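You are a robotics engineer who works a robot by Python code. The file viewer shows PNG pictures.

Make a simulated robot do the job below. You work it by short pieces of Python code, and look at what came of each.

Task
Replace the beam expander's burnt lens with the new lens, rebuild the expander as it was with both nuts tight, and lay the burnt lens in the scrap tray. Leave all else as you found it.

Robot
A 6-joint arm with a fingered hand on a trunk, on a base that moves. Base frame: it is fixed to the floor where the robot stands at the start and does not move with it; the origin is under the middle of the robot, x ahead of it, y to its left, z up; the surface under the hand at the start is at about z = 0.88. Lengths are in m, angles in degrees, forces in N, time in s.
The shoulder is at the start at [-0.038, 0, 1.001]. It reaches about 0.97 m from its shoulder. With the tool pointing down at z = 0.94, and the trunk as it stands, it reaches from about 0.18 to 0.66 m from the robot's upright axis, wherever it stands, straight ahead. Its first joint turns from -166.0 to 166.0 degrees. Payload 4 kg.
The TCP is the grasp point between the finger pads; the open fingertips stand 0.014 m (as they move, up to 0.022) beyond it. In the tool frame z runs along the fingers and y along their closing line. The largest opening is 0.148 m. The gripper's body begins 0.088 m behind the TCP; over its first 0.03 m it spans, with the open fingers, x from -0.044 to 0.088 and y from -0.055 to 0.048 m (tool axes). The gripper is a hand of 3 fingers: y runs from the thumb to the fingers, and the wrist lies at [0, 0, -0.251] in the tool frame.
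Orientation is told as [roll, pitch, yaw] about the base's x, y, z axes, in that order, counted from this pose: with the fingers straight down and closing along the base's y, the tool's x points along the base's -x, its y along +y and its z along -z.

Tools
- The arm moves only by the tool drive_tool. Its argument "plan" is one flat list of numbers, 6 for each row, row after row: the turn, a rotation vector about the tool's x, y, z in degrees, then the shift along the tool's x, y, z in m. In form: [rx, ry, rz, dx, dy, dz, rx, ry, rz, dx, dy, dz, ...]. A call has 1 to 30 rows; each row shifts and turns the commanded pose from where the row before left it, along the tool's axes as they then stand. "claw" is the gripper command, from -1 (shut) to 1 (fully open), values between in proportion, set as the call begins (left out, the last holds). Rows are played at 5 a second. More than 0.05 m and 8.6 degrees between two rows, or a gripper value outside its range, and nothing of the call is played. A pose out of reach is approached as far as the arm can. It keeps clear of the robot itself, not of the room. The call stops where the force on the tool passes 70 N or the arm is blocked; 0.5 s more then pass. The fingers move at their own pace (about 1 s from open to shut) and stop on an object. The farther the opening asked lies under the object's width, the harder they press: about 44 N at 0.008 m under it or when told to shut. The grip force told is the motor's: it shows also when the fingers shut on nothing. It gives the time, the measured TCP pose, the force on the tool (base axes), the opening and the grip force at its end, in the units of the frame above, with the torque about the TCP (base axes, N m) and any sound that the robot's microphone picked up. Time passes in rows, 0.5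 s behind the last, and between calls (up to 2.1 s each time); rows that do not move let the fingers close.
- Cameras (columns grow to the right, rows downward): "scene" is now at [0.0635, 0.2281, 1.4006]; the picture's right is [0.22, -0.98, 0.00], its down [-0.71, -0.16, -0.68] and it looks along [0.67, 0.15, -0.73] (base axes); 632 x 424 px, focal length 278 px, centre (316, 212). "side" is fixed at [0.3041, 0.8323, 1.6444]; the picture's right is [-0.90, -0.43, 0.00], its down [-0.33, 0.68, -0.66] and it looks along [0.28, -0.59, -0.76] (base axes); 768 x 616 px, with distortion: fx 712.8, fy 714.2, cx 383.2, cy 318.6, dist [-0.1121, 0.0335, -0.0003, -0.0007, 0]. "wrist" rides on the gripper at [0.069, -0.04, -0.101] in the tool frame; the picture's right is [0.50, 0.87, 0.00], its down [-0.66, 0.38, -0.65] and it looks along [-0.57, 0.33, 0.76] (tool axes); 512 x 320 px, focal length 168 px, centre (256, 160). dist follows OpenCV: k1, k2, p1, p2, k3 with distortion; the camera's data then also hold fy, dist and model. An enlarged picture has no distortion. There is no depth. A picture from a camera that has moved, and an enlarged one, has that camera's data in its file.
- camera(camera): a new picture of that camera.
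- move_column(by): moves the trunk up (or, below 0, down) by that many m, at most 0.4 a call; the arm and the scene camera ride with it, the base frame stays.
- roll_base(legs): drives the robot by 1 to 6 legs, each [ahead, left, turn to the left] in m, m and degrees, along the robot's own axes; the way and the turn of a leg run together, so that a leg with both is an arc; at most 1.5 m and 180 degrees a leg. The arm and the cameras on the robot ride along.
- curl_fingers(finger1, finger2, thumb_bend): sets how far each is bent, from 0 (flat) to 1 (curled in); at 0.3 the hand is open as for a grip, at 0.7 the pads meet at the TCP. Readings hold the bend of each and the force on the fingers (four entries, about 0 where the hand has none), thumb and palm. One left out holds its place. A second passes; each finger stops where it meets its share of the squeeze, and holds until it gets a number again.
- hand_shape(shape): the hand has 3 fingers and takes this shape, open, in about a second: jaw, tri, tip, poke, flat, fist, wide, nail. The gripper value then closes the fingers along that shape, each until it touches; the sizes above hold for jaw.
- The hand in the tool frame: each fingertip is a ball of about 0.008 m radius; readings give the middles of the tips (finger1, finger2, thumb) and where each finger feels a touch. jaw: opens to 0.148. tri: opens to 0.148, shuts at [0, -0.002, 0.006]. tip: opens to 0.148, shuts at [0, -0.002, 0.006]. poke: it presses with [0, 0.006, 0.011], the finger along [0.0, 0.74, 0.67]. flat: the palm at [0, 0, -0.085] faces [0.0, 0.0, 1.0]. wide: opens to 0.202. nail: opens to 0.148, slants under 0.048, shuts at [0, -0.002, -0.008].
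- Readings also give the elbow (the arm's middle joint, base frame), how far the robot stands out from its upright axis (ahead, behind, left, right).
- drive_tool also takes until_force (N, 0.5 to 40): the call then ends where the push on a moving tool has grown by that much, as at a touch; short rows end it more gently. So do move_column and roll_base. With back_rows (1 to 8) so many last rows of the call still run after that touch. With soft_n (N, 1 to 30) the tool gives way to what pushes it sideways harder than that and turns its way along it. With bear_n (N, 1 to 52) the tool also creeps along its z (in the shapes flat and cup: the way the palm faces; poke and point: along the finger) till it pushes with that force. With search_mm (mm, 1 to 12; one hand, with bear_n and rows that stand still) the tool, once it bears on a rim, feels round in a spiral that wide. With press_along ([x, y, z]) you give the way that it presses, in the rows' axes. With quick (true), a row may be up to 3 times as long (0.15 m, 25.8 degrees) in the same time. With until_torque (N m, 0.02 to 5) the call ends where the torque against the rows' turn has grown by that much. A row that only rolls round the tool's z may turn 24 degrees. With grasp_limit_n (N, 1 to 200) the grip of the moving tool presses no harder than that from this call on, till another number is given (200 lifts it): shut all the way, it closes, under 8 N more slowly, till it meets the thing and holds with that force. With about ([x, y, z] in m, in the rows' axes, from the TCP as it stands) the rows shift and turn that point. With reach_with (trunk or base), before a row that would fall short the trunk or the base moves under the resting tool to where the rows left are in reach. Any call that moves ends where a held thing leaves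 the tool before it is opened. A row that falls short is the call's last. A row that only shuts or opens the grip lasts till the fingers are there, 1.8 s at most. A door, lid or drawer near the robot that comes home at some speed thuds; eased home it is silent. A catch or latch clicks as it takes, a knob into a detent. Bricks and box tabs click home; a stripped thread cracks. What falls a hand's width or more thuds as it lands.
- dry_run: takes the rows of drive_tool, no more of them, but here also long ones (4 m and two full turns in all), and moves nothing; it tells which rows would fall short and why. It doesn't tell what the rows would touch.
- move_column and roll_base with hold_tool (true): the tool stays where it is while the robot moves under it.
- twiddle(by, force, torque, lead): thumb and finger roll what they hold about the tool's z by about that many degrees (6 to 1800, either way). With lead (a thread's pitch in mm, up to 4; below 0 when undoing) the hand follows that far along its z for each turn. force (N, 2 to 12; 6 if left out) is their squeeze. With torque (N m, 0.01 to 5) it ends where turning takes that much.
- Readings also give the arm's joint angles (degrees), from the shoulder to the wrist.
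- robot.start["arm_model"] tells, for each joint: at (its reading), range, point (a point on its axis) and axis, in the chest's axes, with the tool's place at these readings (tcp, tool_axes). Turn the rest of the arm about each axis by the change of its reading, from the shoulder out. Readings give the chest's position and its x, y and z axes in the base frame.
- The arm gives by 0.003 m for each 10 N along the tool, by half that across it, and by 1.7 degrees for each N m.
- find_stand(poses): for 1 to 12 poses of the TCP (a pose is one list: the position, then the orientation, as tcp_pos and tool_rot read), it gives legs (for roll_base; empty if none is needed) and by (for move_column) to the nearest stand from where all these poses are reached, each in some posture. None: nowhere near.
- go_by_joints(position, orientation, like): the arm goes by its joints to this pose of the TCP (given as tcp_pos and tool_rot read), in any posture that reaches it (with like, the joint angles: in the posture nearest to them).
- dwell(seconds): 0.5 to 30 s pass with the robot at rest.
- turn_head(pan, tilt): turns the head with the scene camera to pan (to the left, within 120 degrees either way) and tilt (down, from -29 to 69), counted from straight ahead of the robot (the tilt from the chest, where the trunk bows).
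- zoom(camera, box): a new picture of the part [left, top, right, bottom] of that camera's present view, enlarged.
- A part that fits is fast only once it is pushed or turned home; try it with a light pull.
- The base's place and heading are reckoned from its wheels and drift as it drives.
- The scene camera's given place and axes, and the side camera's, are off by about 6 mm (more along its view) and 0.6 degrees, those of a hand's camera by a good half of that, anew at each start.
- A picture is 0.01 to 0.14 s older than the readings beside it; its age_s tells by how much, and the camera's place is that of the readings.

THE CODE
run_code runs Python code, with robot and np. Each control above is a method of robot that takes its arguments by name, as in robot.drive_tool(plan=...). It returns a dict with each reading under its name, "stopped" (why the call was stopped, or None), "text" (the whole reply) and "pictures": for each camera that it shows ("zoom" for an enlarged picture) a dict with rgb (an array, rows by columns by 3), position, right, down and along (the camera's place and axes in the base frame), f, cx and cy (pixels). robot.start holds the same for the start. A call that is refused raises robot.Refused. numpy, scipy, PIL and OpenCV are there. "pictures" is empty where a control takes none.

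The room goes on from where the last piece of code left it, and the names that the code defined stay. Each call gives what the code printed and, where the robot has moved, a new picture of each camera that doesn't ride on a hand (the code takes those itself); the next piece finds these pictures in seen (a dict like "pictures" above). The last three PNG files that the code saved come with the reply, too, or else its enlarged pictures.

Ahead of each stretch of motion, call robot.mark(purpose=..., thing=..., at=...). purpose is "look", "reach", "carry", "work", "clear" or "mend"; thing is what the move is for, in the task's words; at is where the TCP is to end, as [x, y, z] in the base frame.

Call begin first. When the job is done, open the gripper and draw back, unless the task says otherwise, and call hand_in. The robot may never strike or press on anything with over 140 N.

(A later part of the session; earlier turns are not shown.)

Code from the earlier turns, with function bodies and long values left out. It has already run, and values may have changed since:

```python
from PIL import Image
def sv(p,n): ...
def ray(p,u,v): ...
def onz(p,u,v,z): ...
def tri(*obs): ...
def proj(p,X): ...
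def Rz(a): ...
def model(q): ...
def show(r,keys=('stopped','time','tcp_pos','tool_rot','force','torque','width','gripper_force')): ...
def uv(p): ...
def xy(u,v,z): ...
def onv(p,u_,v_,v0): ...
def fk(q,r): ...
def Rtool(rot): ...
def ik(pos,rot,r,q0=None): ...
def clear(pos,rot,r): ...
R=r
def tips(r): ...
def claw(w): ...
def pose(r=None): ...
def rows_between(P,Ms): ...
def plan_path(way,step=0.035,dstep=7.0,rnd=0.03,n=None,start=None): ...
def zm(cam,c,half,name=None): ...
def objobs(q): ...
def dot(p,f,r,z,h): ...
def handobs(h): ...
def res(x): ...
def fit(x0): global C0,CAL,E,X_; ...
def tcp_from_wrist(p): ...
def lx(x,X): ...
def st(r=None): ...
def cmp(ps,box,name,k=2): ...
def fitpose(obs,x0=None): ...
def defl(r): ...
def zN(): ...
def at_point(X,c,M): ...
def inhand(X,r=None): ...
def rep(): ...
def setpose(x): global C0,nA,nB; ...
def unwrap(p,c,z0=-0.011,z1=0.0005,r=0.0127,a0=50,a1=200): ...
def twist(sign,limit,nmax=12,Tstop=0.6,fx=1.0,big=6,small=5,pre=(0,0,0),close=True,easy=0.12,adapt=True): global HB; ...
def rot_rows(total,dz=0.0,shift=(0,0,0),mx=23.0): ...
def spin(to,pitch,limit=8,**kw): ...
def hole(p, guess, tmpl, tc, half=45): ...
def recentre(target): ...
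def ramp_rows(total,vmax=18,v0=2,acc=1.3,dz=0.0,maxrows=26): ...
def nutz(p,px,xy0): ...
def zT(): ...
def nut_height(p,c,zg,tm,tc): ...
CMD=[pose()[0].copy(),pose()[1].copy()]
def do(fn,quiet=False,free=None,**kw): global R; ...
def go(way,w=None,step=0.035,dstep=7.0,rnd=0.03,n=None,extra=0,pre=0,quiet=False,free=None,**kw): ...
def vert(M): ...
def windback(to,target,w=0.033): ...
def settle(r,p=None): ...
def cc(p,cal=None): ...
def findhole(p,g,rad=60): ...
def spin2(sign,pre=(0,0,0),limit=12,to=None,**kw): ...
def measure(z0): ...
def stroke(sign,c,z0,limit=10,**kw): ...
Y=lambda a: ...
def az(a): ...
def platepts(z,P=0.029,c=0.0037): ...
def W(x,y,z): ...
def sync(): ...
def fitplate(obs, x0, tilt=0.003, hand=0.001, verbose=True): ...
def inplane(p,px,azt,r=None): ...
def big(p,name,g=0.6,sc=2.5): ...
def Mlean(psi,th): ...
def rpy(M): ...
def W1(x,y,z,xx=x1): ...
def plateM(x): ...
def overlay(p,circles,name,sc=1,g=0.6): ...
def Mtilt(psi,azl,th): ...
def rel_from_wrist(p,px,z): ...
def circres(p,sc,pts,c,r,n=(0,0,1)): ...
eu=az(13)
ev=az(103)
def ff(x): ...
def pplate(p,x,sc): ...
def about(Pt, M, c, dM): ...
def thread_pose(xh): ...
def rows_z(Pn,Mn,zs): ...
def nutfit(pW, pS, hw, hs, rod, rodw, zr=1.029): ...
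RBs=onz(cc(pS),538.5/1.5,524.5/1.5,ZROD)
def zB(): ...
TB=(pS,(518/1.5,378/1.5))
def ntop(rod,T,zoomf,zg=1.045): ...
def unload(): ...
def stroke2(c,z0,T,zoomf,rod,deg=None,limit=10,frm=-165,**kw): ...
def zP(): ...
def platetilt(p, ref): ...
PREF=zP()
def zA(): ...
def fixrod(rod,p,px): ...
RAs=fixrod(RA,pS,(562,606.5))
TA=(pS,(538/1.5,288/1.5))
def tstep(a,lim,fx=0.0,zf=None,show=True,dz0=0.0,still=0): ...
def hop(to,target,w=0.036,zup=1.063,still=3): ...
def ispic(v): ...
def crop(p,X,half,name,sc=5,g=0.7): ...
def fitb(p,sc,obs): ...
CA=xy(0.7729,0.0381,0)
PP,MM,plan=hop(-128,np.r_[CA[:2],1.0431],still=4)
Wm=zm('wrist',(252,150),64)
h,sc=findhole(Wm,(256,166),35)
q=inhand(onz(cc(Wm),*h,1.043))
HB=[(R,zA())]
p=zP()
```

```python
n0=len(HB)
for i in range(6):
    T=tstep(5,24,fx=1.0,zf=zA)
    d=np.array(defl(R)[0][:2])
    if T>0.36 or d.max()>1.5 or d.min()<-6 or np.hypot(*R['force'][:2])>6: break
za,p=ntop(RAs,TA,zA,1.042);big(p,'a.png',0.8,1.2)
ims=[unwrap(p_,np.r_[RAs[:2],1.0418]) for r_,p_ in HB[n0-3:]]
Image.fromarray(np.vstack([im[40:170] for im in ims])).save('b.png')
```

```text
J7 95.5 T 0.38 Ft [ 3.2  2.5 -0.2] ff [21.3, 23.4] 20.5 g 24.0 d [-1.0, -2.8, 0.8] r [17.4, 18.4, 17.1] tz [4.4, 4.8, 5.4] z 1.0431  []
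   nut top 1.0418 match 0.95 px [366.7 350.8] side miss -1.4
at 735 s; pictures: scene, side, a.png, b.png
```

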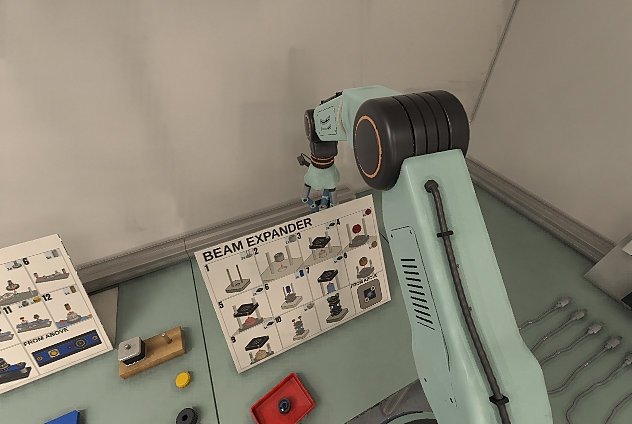

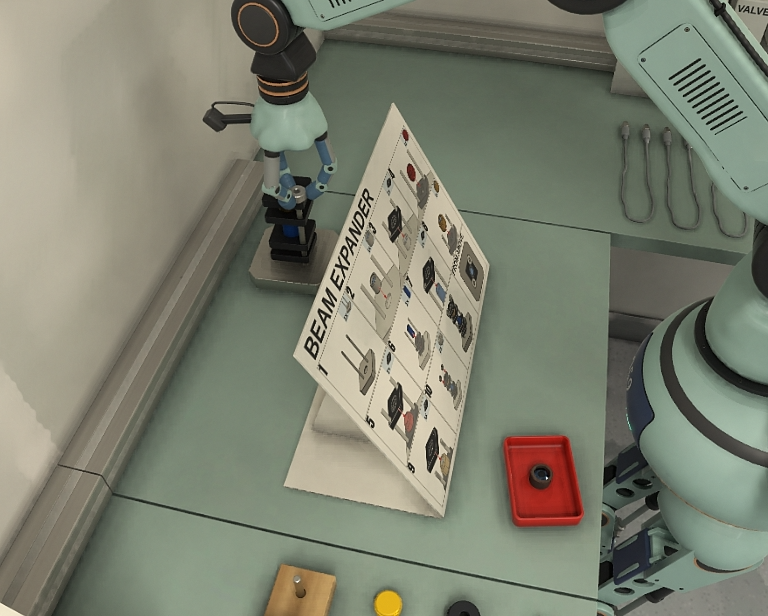

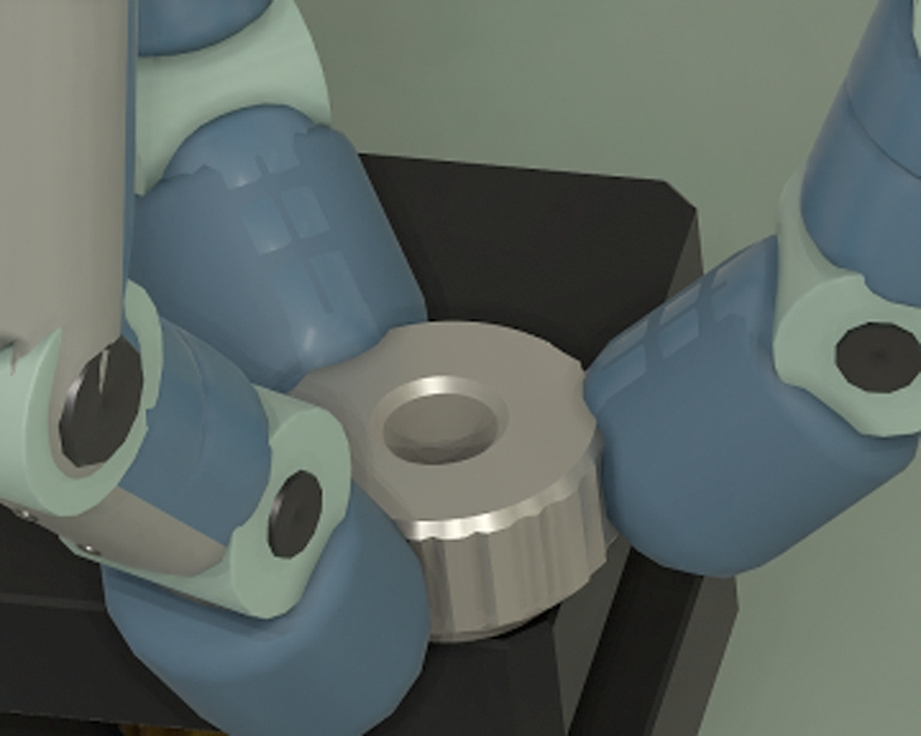

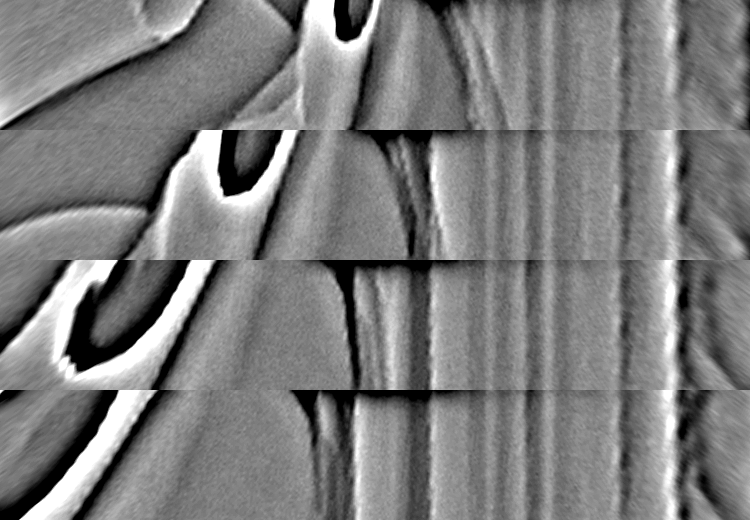

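```python
n0=len(HB)
for i,(a,lim) in enumerate([(1.0,32),(1.5,40),(2,40),(2,40),(2,40)]):
    T=tstep(a,lim,fx=0.5,zf=zA)
    d=np.array(defl(R)[0][:2])
    if T>0.49 or d.max()>1.0 or d.min()<-6 or np.hypot(*R['force'][:2])>6: break
za,p=ntop(RAs,TA,zA,1.042);big(p,'a.png',0.8,1.2)
ims=[unwrap(p_,np.r_[RAs[:2],1.0418]) for r_,p_ in HB[n0-1:]]
Image.fromarray(np.vstack([im[40:170] for im in ims])).save('b.png')
print(R['text'])
```

```text
J7 96.2 T 0.42 Ft [ 2.4  0.6 -0.1] ff [27.4, 30.7] 29.1 g 32.5 d [-1.1, -2.8, 0.8] r [16.9, 18.4, 17.1] tz [4.2, 4.8, 5.4] z 1.0432  []
J7 97.1 T 0.54 Ft [-0.  -1.9  0.3] ff [34.3, 39.6] 39.5 g 40.1 d [-1.1, -4.0, 0.8] r [16.9, 17.8, 17.1] tz [4.2, 5.7, 5.4] z 1.0423  []
   nut top 1.0418 match 0.96 px [366.7 350.9] side miss -1.4
time: 736.4
tcp_pos: [0.7458, 0.2128, 1.0419]
tool_rot: [-0.2, -0.1, 176.4]
force: [0.1, 1.9, -0.3]
torque: [0.04, 0.05, 0.54]
width: 0.0231
gripper_force: 40.1
shape: tip
bend: [0.66, 0.65, 0.64]
finger forces: [34.3, 39.6, 0.0, 0.0, 39.5, 0.0]
fingertips: [[0.0151, 0.0075, 0.0042], [-0.013, 0.0121, 0.0057], [0.0008, -0.0171, 0.0054]]
touch: [[0.0116, 0.0058, 0.004], [-0.0116, 0.009, 0.0049], [0.0002, -0.0119, 0.0047]]
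joint angles: [9.1, 38.6, 0.0, 74.2, 1.0, 63.2, 97.1]
elbow: [0.4174, 0.1909, 1.414]
joints allow a turn about the tool's z of: [70.0, -270.0]
trunk travel left (down, up): [-0.314, 0.003]
robot x, y, heading: [0.1478, 0.1692, 13.1]
stands out: [0.698, 0.26, 0.36, 0.26]
chest position: [0.1098, 0.1611, 1.1689]
chest axes: [[0.9715, 0.2253, -0.0737], [-0.2259, 0.9741, -0.0001], [0.0718, 0.0167, 0.9973]]
head pan, tilt: [-25.0, 42.0]
at 736 s; pictures: scene, side, a.png, b.png
```

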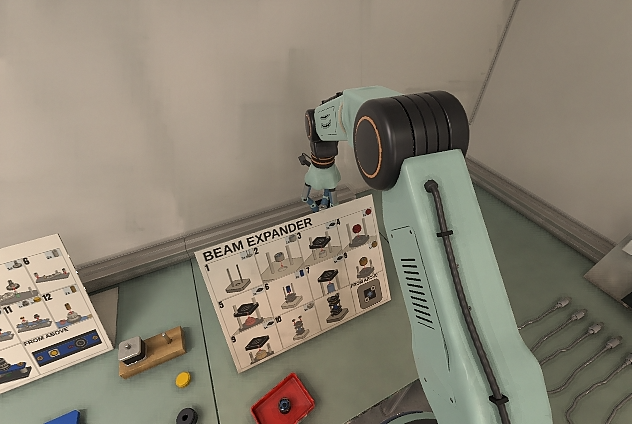

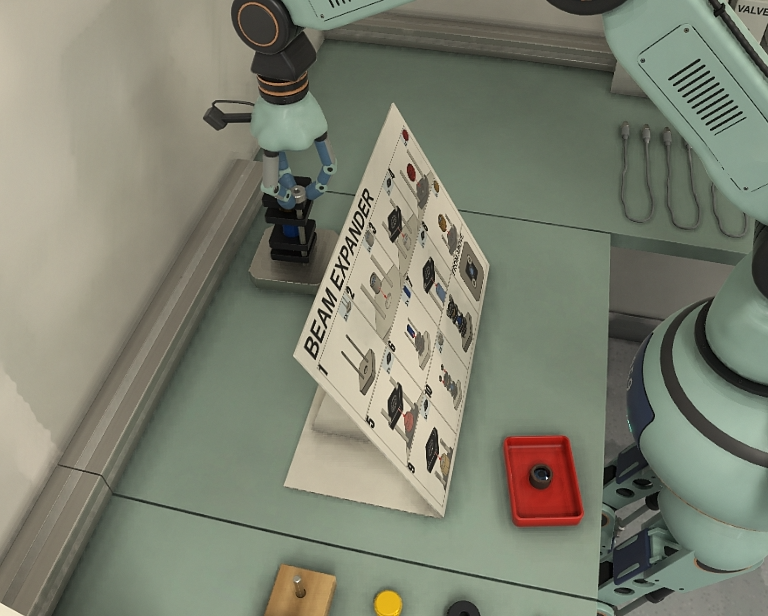

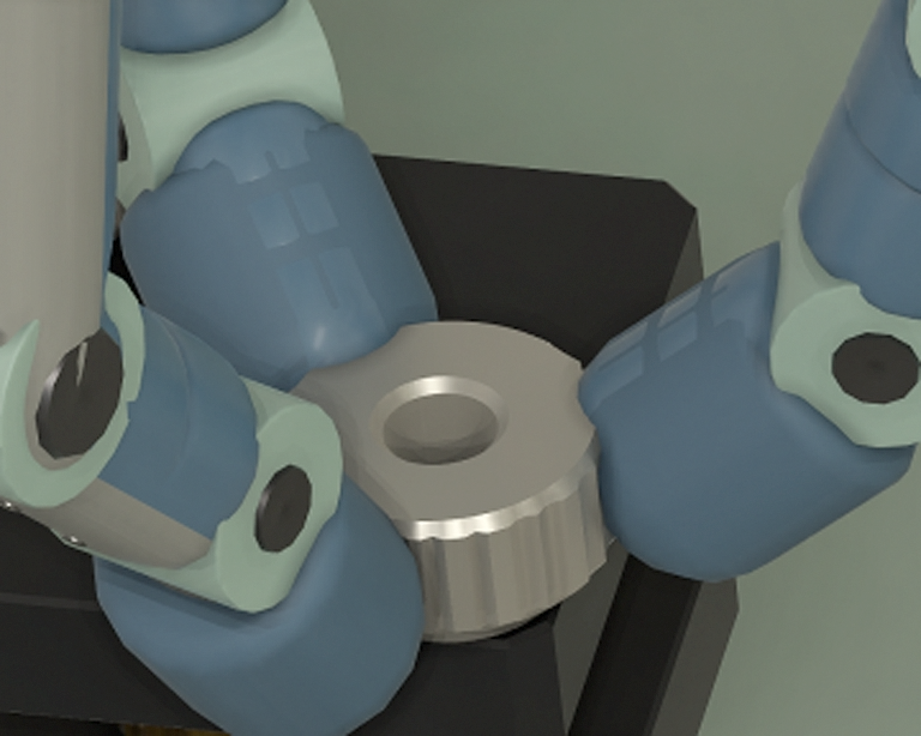

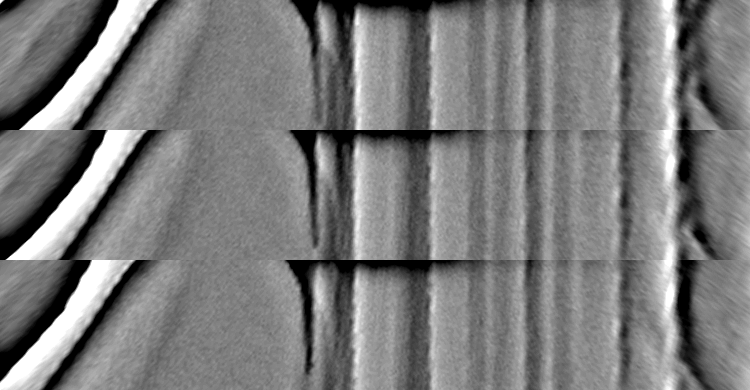

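```python
unload()
robot.mark(purpose='clear',thing='second nut',at=[float(x) for x in CMD[0]])
do('drive_tool',quiet=True,plan=[0,0,-2,0,0,0,0,0,-2,0,0,0]+[0.0]*30,claw=claw(0.04),grasp_limit_n=22);rep()
d=np.array(defl(R)[0]);print(d)
pA1=zA();big(pA1,'a.png',0.8,1.2)
```

```text
yaw 179.4 nut [-0.4  2.1  7.4] Ftool [ 0.  -0.1  0.2] Tz 0.02 Tnut 0.02 ff [0.0, 0.0, 0.1, 0.0, 0.0, 0.1] g 0.1 d [-0.5, -0.0, 0.2] r [27.3, 28.3, 27.7] z [0.0045, 0.0058, 0.0058] b [0.6, 0.59, 0.6] None
[-0.5 -0.   0.2]
at 739 s; pictures: scene, side, a.png
```

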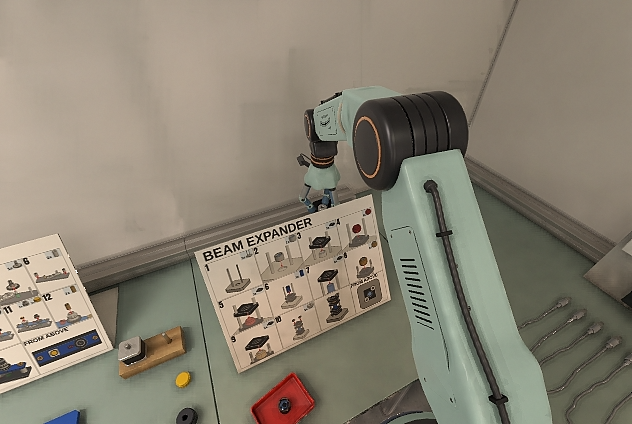

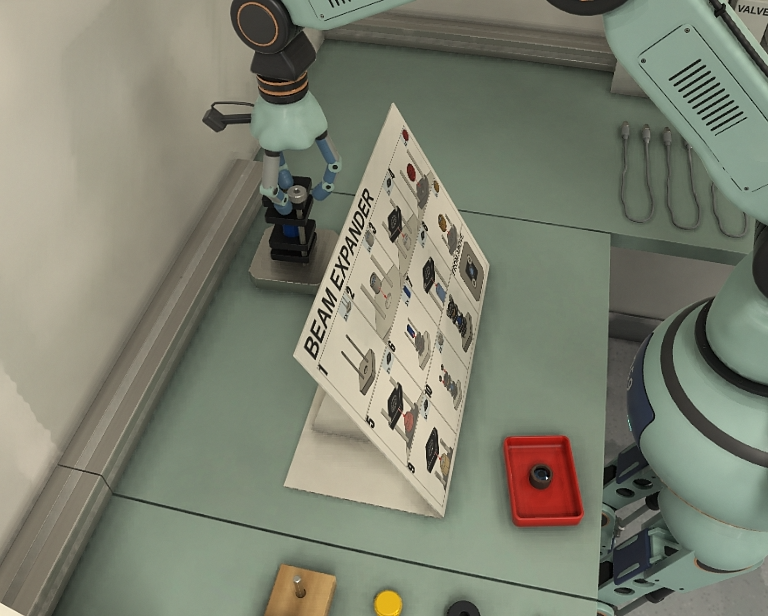

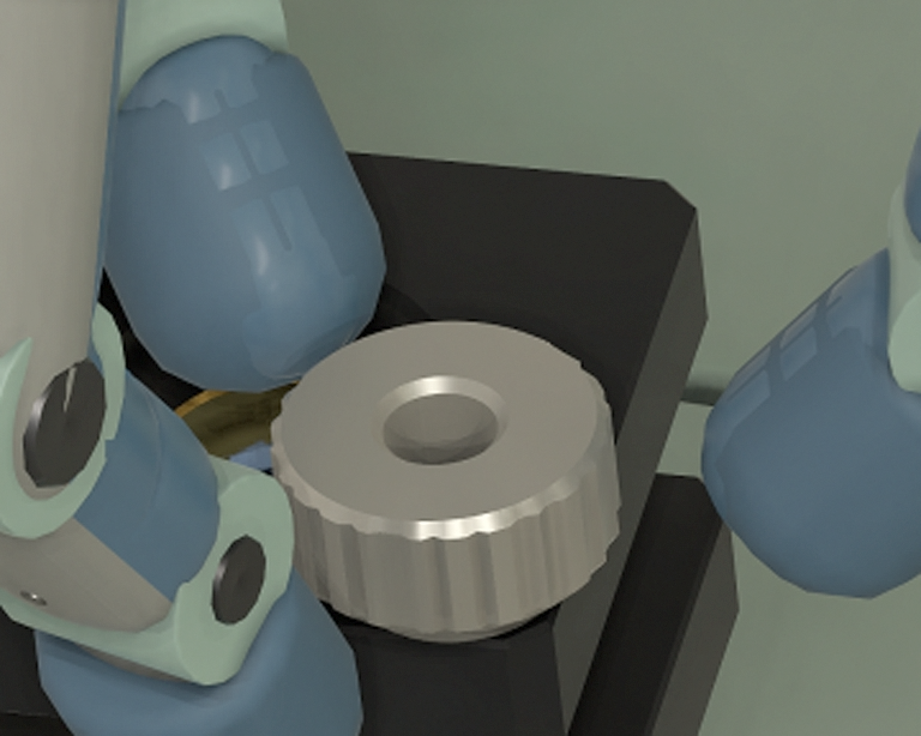

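```python
sync()
NUT=RBs.copy()
CB=xy(0.8176,-0.0003,0)
robot.mark(purpose='reach',thing='first nut',at=[float(x) for x in np.r_[CB[:2],1.0427]])
PP,MM,plan=hop(-60,np.r_[CB[:2],1.0427],still=0)
do('drive_tool',plan=plan,claw=claw(0.036),quick=True)
zb,p=ntop(RBs,TB,zB,1.042);big(p,'a.png',0.8,1.2)
za,p=ntop(RAs,TA,zA,1.042)
p=zP(); platetilt(p,PREF);big(p,'b.png',0.8,1.2)
Wm=zm('wrist',(252,150),64);h,sc=findhole(Wm,(256,166),35);q=inhand(onz(cc(Wm),*h,1.0427));print(h,sc,q*1000);big(Wm,'c.png',0.8,1.6)
```

```text
stop None | t 741.1 | uvz [ 0.8173 -0.0009  1.0426] rot [  0.2   0.1 -26.2] F [-0.6, 0.3, -0.3] T [0.01, -0.04, -0.01] w 0.0352 g 0.0 ff [0.1, 0.0, 0.0, 0.0, 0.1, 0.0] bend [0.61, 0.61, 0.6] tips [[0.0226, 0.0129, 0.0064], [-0.0217, 0.0129, 0.0063], [0.0003, -0.026, 0.0057]] J [11.9, 47.6, 0.0, 57.1, 1.1, 71.0, -63.1] chest [0.1427 0.1322 1.1689]
   nut top 1.04155 match 0.45 px [346.3 298. ] side miss -4.7
   nut top 1.04175 match 0.99 px [366.7 351.1] side miss -1.5
   plate (right mm, up mm, match) {'farleft': (0.62, -1.11, 0.95), 'nearleft': (0.74, -0.52, 0.84), 'nearright': (-0.11, -0.24, 1.0), 'recess': (-0.35, -0.77, 0.51), 'p3': (-0.01, -1.02, 1.0)}
(np.int64(258), np.int64(164)) 0.74 [ 2.1062  0.1278 -0.0875]
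at 741 s; pictures: scene, side, a.png, b.png, c.png
```

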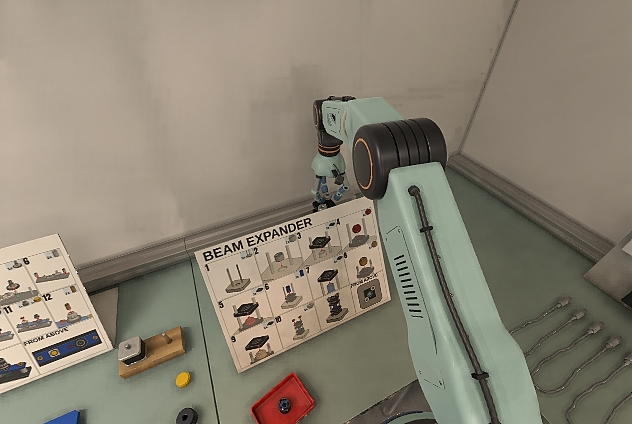

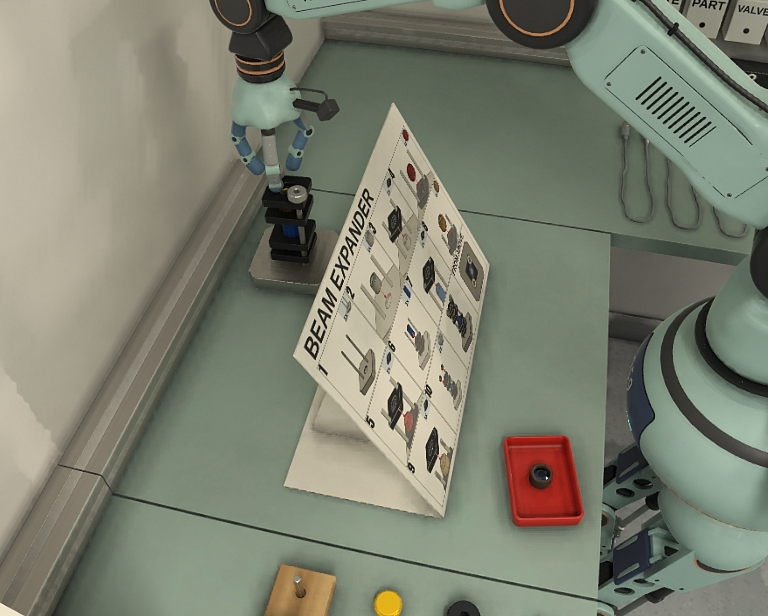

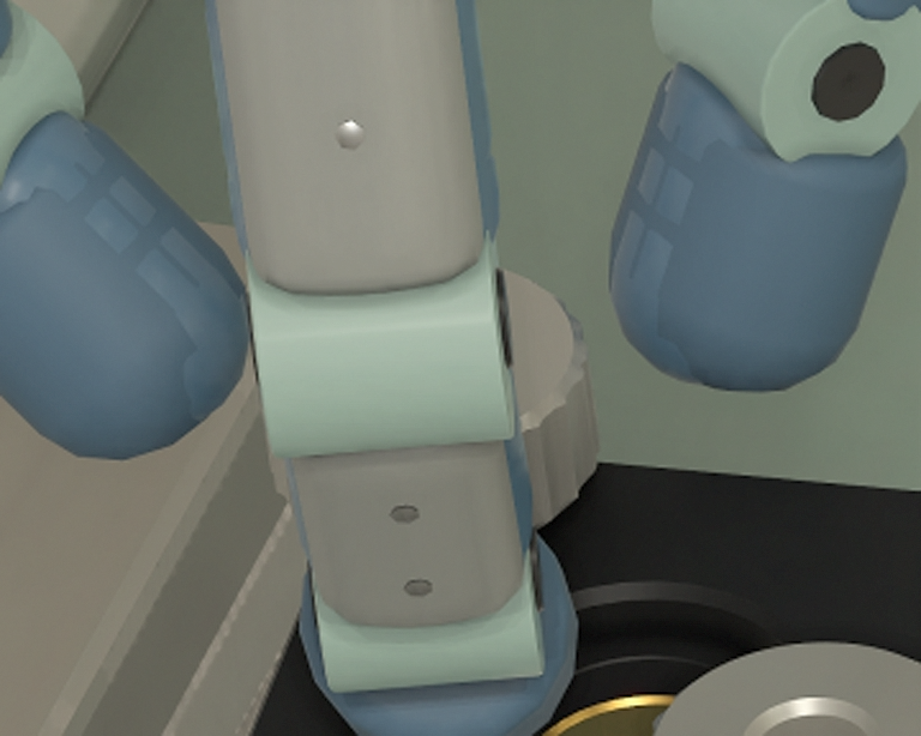

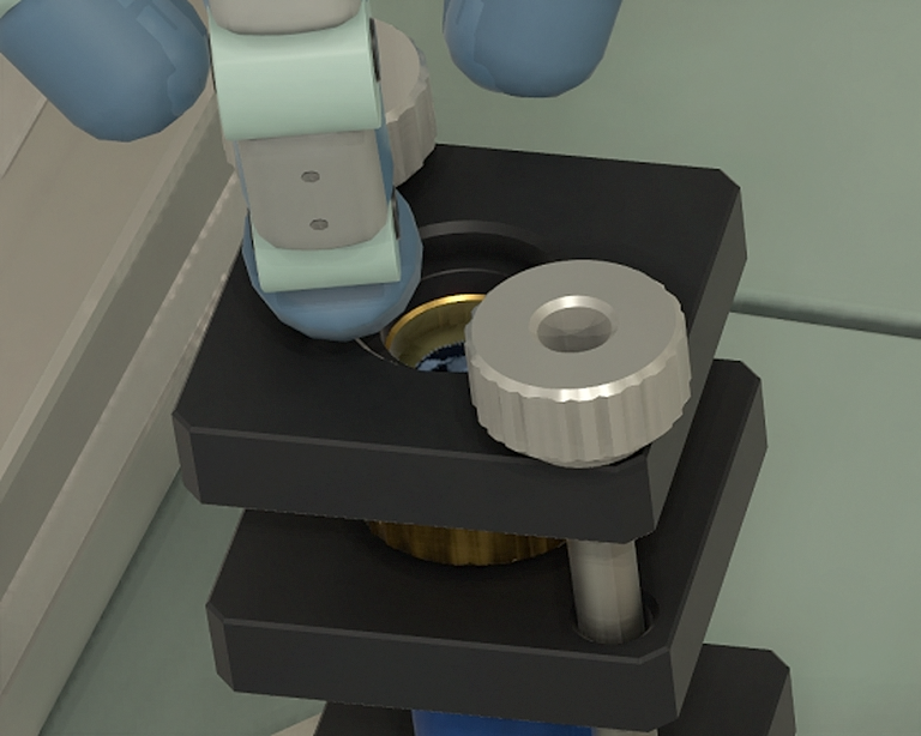

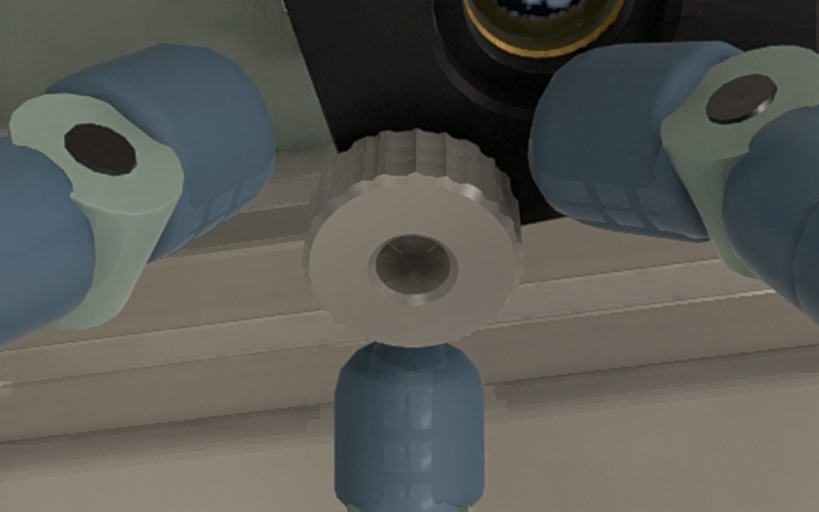

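```python
robot.mark(purpose='work',thing='first nut',at=[float(x) for x in np.r_[CB[:2],1.0426]])
do('drive_tool',quiet=True,plan=[0,0,0,0.0007,0.0002,0.0]+[0.0]*24,claw=claw(0.012),grasp_limit_n=23);rep()
HB=[(R,zB())]
for i in range(20):
    T=tstep(7,23,zf=zB)
    d=np.array(defl(R)[0][:2])
    if T>0.21 or d.mean()<-2.5 or d.max()>2.5 or np.hypot(*R['force'][:2])>6: break
zb,p=ntop(RBs,TB,zB,1.042);big(p,'a.png',0.8,1.2)
ims=[unwrap(p_,np.r_[RBs[:2],1.042]) for r_,p_ in HB[-7:]]
Image.fromarray(np.vstack([im[40:150] for im in ims])).save('b.png')
```

```text
yaw -26.2 nut [0.1 0.1 6.4] Ftool [0.1 0.7 0.2] Tz 0.0 Tnut 0.0 ff [13.8, 14.1, 0.0, 0.0, 12.4, 0.0] g 15.8 d [-0.7, 0.3, 0.5] r [18.1, 18.1, 17.5] z [0.0039, 0.0053, 0.0053] b [0.65, 0.65, 0.64] None
J7 -56.2 T 0.12 Ft [-2.1 -0.5 -0. ] ff [19.8, 19.8] 17.8 g 22.5 d [-0.9, 0.3, -0.5] r [17.3, 18.1, 16.8] tz [4.1, 5.0, 3.8] z 1.0427  []
J7 -49.4 T 0.08 Ft [ 0.1 -0.5  0.3] ff [20.6, 18.8] 18.5 g 23.0 d [-0.9, 0.3, -0.2] r [17.3, 18.1, 16.9] tz [4.1, 5.0, 5.8] z 1.0421  []
J7 -42.1 T 0.12 Ft [ 0.9  0.2 -0.5] ff [22.2, 19.6] 19.0 g 22.9 d [-0.2, 0.3, -0.2] r [18.9, 18.1, 16.9] tz [5.3, 5.0, 5.8] z 1.0428  []
J7 -35.1 T 0.11 Ft [-0.3  0.4  0.6] ff [21.8, 19.6] 19.4 g 23.0 d [-0.2, 0.3, -0.2] r [18.9, 18.1, 16.9] tz [5.3, 5.0, 5.8] z 1.0422  []
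J7 -28.1 T 0.13 Ft [2.  0.4 0.8] ff [21.9, 19.3] 19.0 g 23.0 d [-0.2, 0.3, -0.2] r [18.9, 18.1, 16.9] tz [5.3, 5.0, 5.8] z 1.0423  []
J7 -20.9 T 0.13 Ft [0.4 1.9 0.1] ff [22.0, 20.3] 18.2 g 23.1 d [-0.2, 0.3, -0.2] r [18.9, 18.1, 16.9] tz [5.3, 5.0, 5.8] z 1.0429  []
J7 -14.1 T 0.13 Ft [ 0.3 -0.2 -0.3] ff [20.6, 18.8] 20.2 g 23.2 d [-0.2, 0.3, -0.2] r [18.9, 18.1, 16.9] tz [5.3, 5.0, 5.8] z 1.0427  []
J7 -6.9 T 0.14 Ft [ 0.5 -1.  -0.1] ff [20.3, 18.4] 20.3 g 23.6 d [0.5, 0.3, -0.2] r [19.7, 18.1, 16.9] tz [5.5, 5.0, 5.8] z 1.0432  []
J7 -0.2 T 0.16 Ft [-1.  -0.7  0.3] ff [20.1, 19.0] 19.8 g 22.5 d [0.5, 0.3, -0.2] r [19.7, 18.1, 16.9] tz [5.5, 5.0, 5.8] z 1.0424  []
J7 6.7 T 0.15 Ft [ 2.4 -0.9 -0.1] ff [20.8, 18.0] 20.1 g 23.0 d [0.5, 0.3, -0.2] r [19.7, 18.1, 16.9] tz [5.5, 5.0, 5.8] z 1.0427  []
J7 14.0 T 0.16 Ft [ 0.2 -0.6  0.5] ff [20.6, 18.7] 20.2 g 23.1 d [0.3, 0.3, -0.2] r [18.7, 18.1, 16.9] tz [5.0, 5.0, 5.8] z 1.0428  []
J7 20.7 T 0.14 Ft [-0.7 -0.1  1. ] ff [21.1, 18.1] 21.0 g 22.7 d [0.3, -1.2, -0.2] r [18.7, 17.2, 16.9] tz [5.0, 5.5, 5.8] z 1.0421  []
J7 28.0 T 0.14 Ft [-1.  -0.7  0.1] ff [19.7, 18.2] 20.3 g 22.8 d [0.3, 1.1, -0.3] r [18.7, 17.3, 18.2] tz [5.0, 5.6, 5.9] z 1.0424  []
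J7 35.2 T 0.15 Ft [0.4 0.7 2.2] ff [20.2, 18.1] 19.4 g 23.1 d [0.3, -0.4, -0.3] r [18.7, 17.2, 18.2] tz [5.0, 5.1, 5.9] z 1.0425  []
J7 42.1 T 0.12 Ft [ 1.7 -0.4  0.4] ff [20.2, 17.7] 20.2 g 22.7 d [0.3, 0.4, -0.3] r [18.7, 17.2, 18.2] tz [5.0, 4.8, 5.9] z 1.0426  []
J7 48.8 T 0.18 Ft [-0.8 -2.1  0.6] ff [19.7, 18.4] 20.2 g 22.9 d [0.3, 0.4, -0.3] r [18.7, 17.2, 18.2] tz [5.0, 4.8, 5.9] z 1.0424  []
J7 55.7 T 0.16 Ft [0.9 1.6 1.1] ff [20.7, 18.7] 19.5 g 23.2 d [0.3, 0.4, -0.3] r [18.7, 17.2, 18.2] tz [5.0, 4.8, 5.9] z 1.0422  []
J7 62.9 T 0.28 Ft [-1.2 -1.3 -0.6] ff [20.9, 18.3] 21.4 g 23.1 d [-1.1, -0.6, -0.3] r [17.6, 15.2, 18.2] tz [5.1, 5.6, 5.9] z 1.0427  []
   nut top 1.0418 match 0.2 px [350.3 295.8] side miss -0.4
at 755 s; pictures: scene, side, a.png, b.png
```

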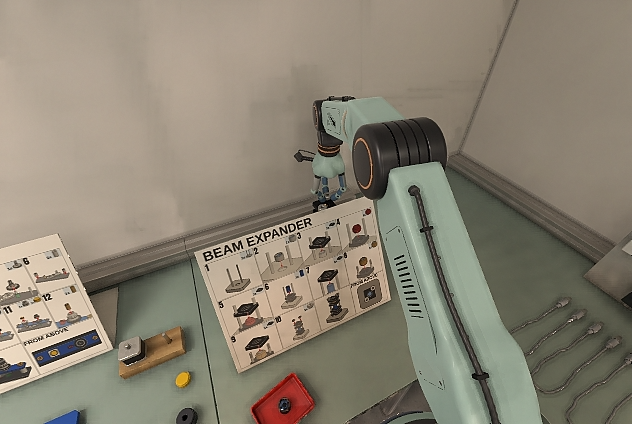

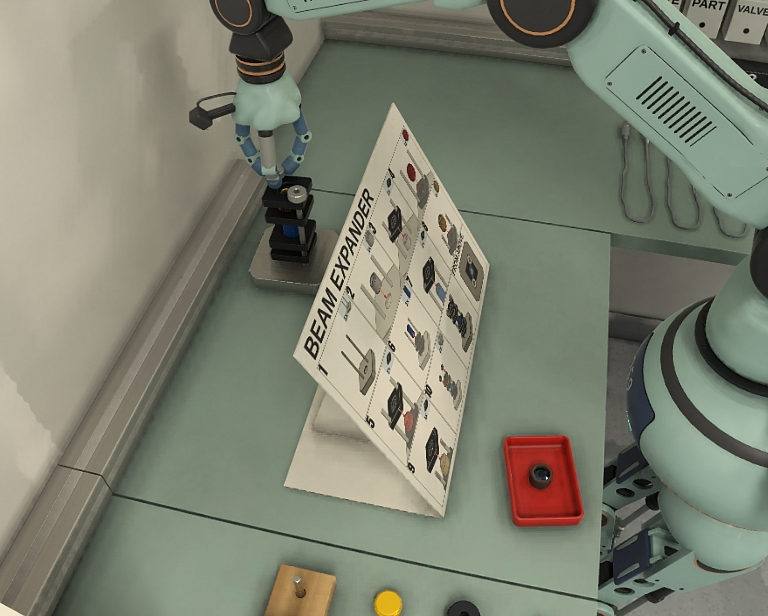

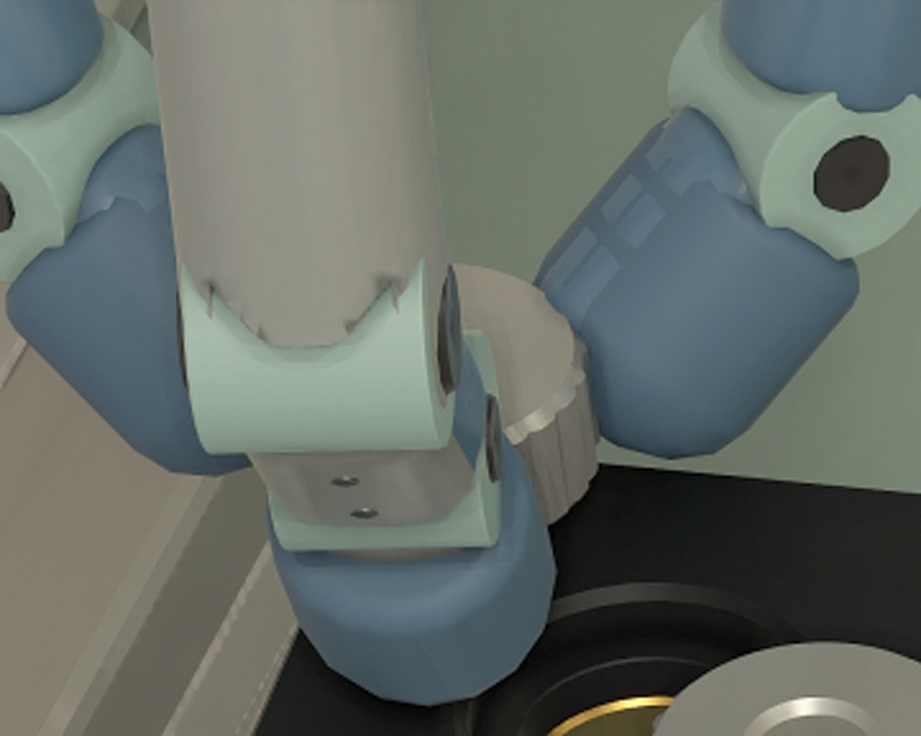

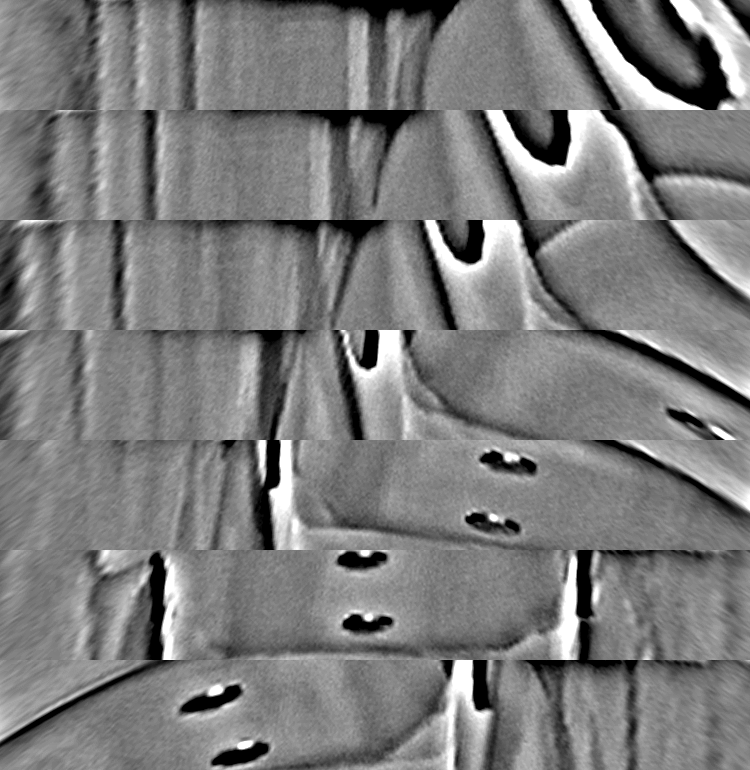

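```python
n0=len(HB)
def bad():
    d=np.array(defl(R)[0][:2]);return d.max()>1.5 or d.min()<-6 or np.hypot(*R['force'][:2])>6.5
for i in range(6):
    T=tstep(4,24,fx=0.5,zf=zB)
    if T>0.35 or bad(): break
if not bad():
    for i,(a,lim) in enumerate([(1.0,32),(1.5,40),(2,40),(2,40),(2,40)]):
        T=tstep(a,lim,fx=0.5,zf=zB)
        if T>0.5 or bad(): break
zb,p=ntop(RBs,TB,zB,1.042);big(p,'a.png',0.8,1.2)
ims=[unwrap(p_,np.r_[RBs[:2],1.042],a0=100,a1=220) for r_,p_ in HB[n0-1:]]
Image.fromarray(np.vstack([im[40:150] for im in ims])).save('b.png')
```

```text
J7 66.6 T 0.16 Ft [ 1.3  0.3 -0.2] ff [20.4, 22.3] 21.2 g 24.0 d [-2.6, -0.6, -0.3] r [17.9, 15.2, 18.2] tz [4.7, 5.6, 5.9] z 1.0419  []
J7 70.5 T 0.22 Ft [ 1.3  1.6 -0.5] ff [21.3, 22.9] 21.5 g 24.4 d [-2.9, -1.6, -0.3] r [17.4, 17.6, 18.2] tz [4.9, 5.4, 5.9] z 1.0419  []
J7 74.4 T 0.32 Ft [1.8 1.6 0. ] ff [20.9, 24.1] 21.9 g 24.1 d [-2.9, -1.6, -0.3] r [17.4, 17.6, 18.2] tz [4.9, 5.4, 5.9] z 1.0417  []
J7 78.8 T 0.06 Ft [ 7.  -0.8  0.3] ff [11.0, 0.1] 0.0 g 24.2 d [8.9, 19.0, 0.3] r [10.3, 19.0, 3.0] tz [-0.8, -5.5, -1.3] z 1.0449  []
   nut top 1.038 match 0.08 px [340.3 644.7] side miss -15.3
at 758 s; pictures: scene, side, a.png, b.png
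```

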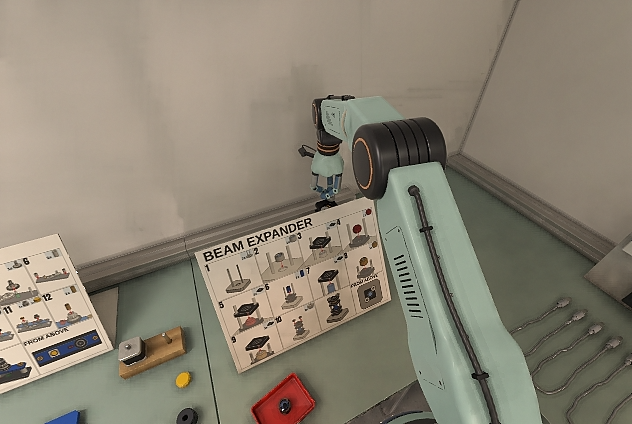

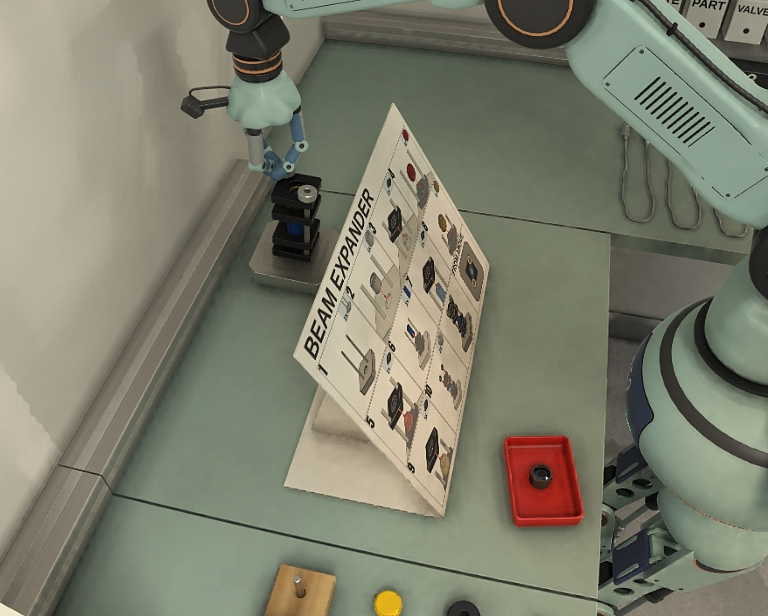

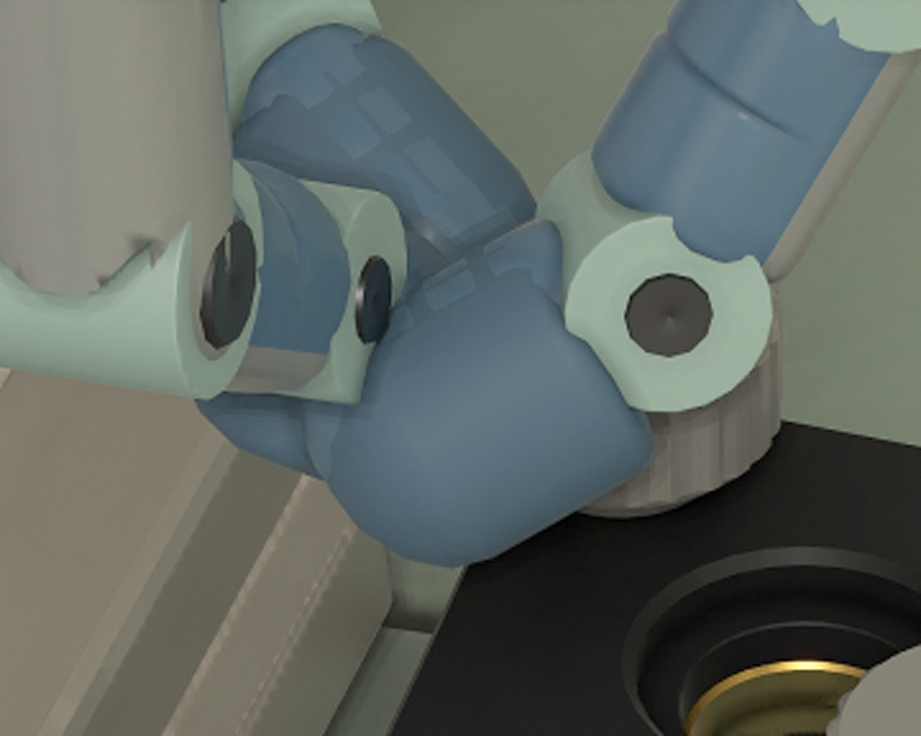

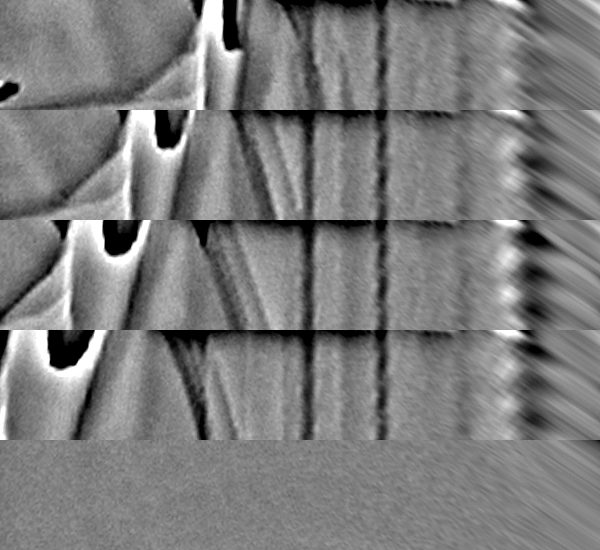

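```python
print(R['text'])
P,M=pose()
for t in R['fingertips']: print(uv(P+M@np.array(t)))
print('F uv',np.array(R['force'])[:2]@eu[:2],np.array(R['force'])[:2]@ev[:2])
Wm=zm('wrist',(252,150),100);big(Wm,'a.png',0.7,2)
p=zm('side',(290,215),95);big(p,'b.png',0.7,1.5)
p=zm('side',(280,165),40);big(p,'c.png',0.7,1.3)
```

```text
time: 757.7
tcp_pos: [0.7966, 0.1854, 1.0454]
tool_rot: [0.0, 0.3, -167.8]
force: [6.7, 2.3, -0.3]
torque: [0.05, 0.05, 0.06]
width: 0.0188
gripper_force: 24.2
shape: tip
bend: [0.73, 0.76, 0.67]
finger forces: [11.0, 0.1, 0.0, 0.1, 0.0, 0.0]
fingertips: [[0.0001, 0.0103, -0.0008], [-0.0103, -0.016, -0.0055], [0.0003, -0.003, -0.0013]]
touch: [[-0.0036, 0.007, -0.0009], -, -]
joint angles: [11.7, 47.5, 0.0, 56.9, 1.0, 71.2, 78.8]
elbow: [0.4569, 0.1806, 1.3716]
joints allow a turn about the tool's z of: [90.0, -250.0]
trunk travel left (down, up): [-0.314, 0.003]
robot x, y, heading: [0.1479, 0.1694, 13.1]
stands out: [0.733, 0.26, 0.361, 0.26]
chest position: [0.1107, 0.1619, 1.1688]
chest axes: [[0.9715, 0.2254, -0.0739], [-0.2261, 0.9741, -0.0008], [0.0718, 0.0174, 0.9973]]
head pan, tilt: [-25.0, 41.9]
[ 0.8188 -0.008   1.0457]
[0.8087 0.0184 1.0504]
[0.8192 0.0053 1.0462]
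F uv 7.045666859051966 0.7338790849021452
at 758 s; pictures: a.png, b.png, c.png
```

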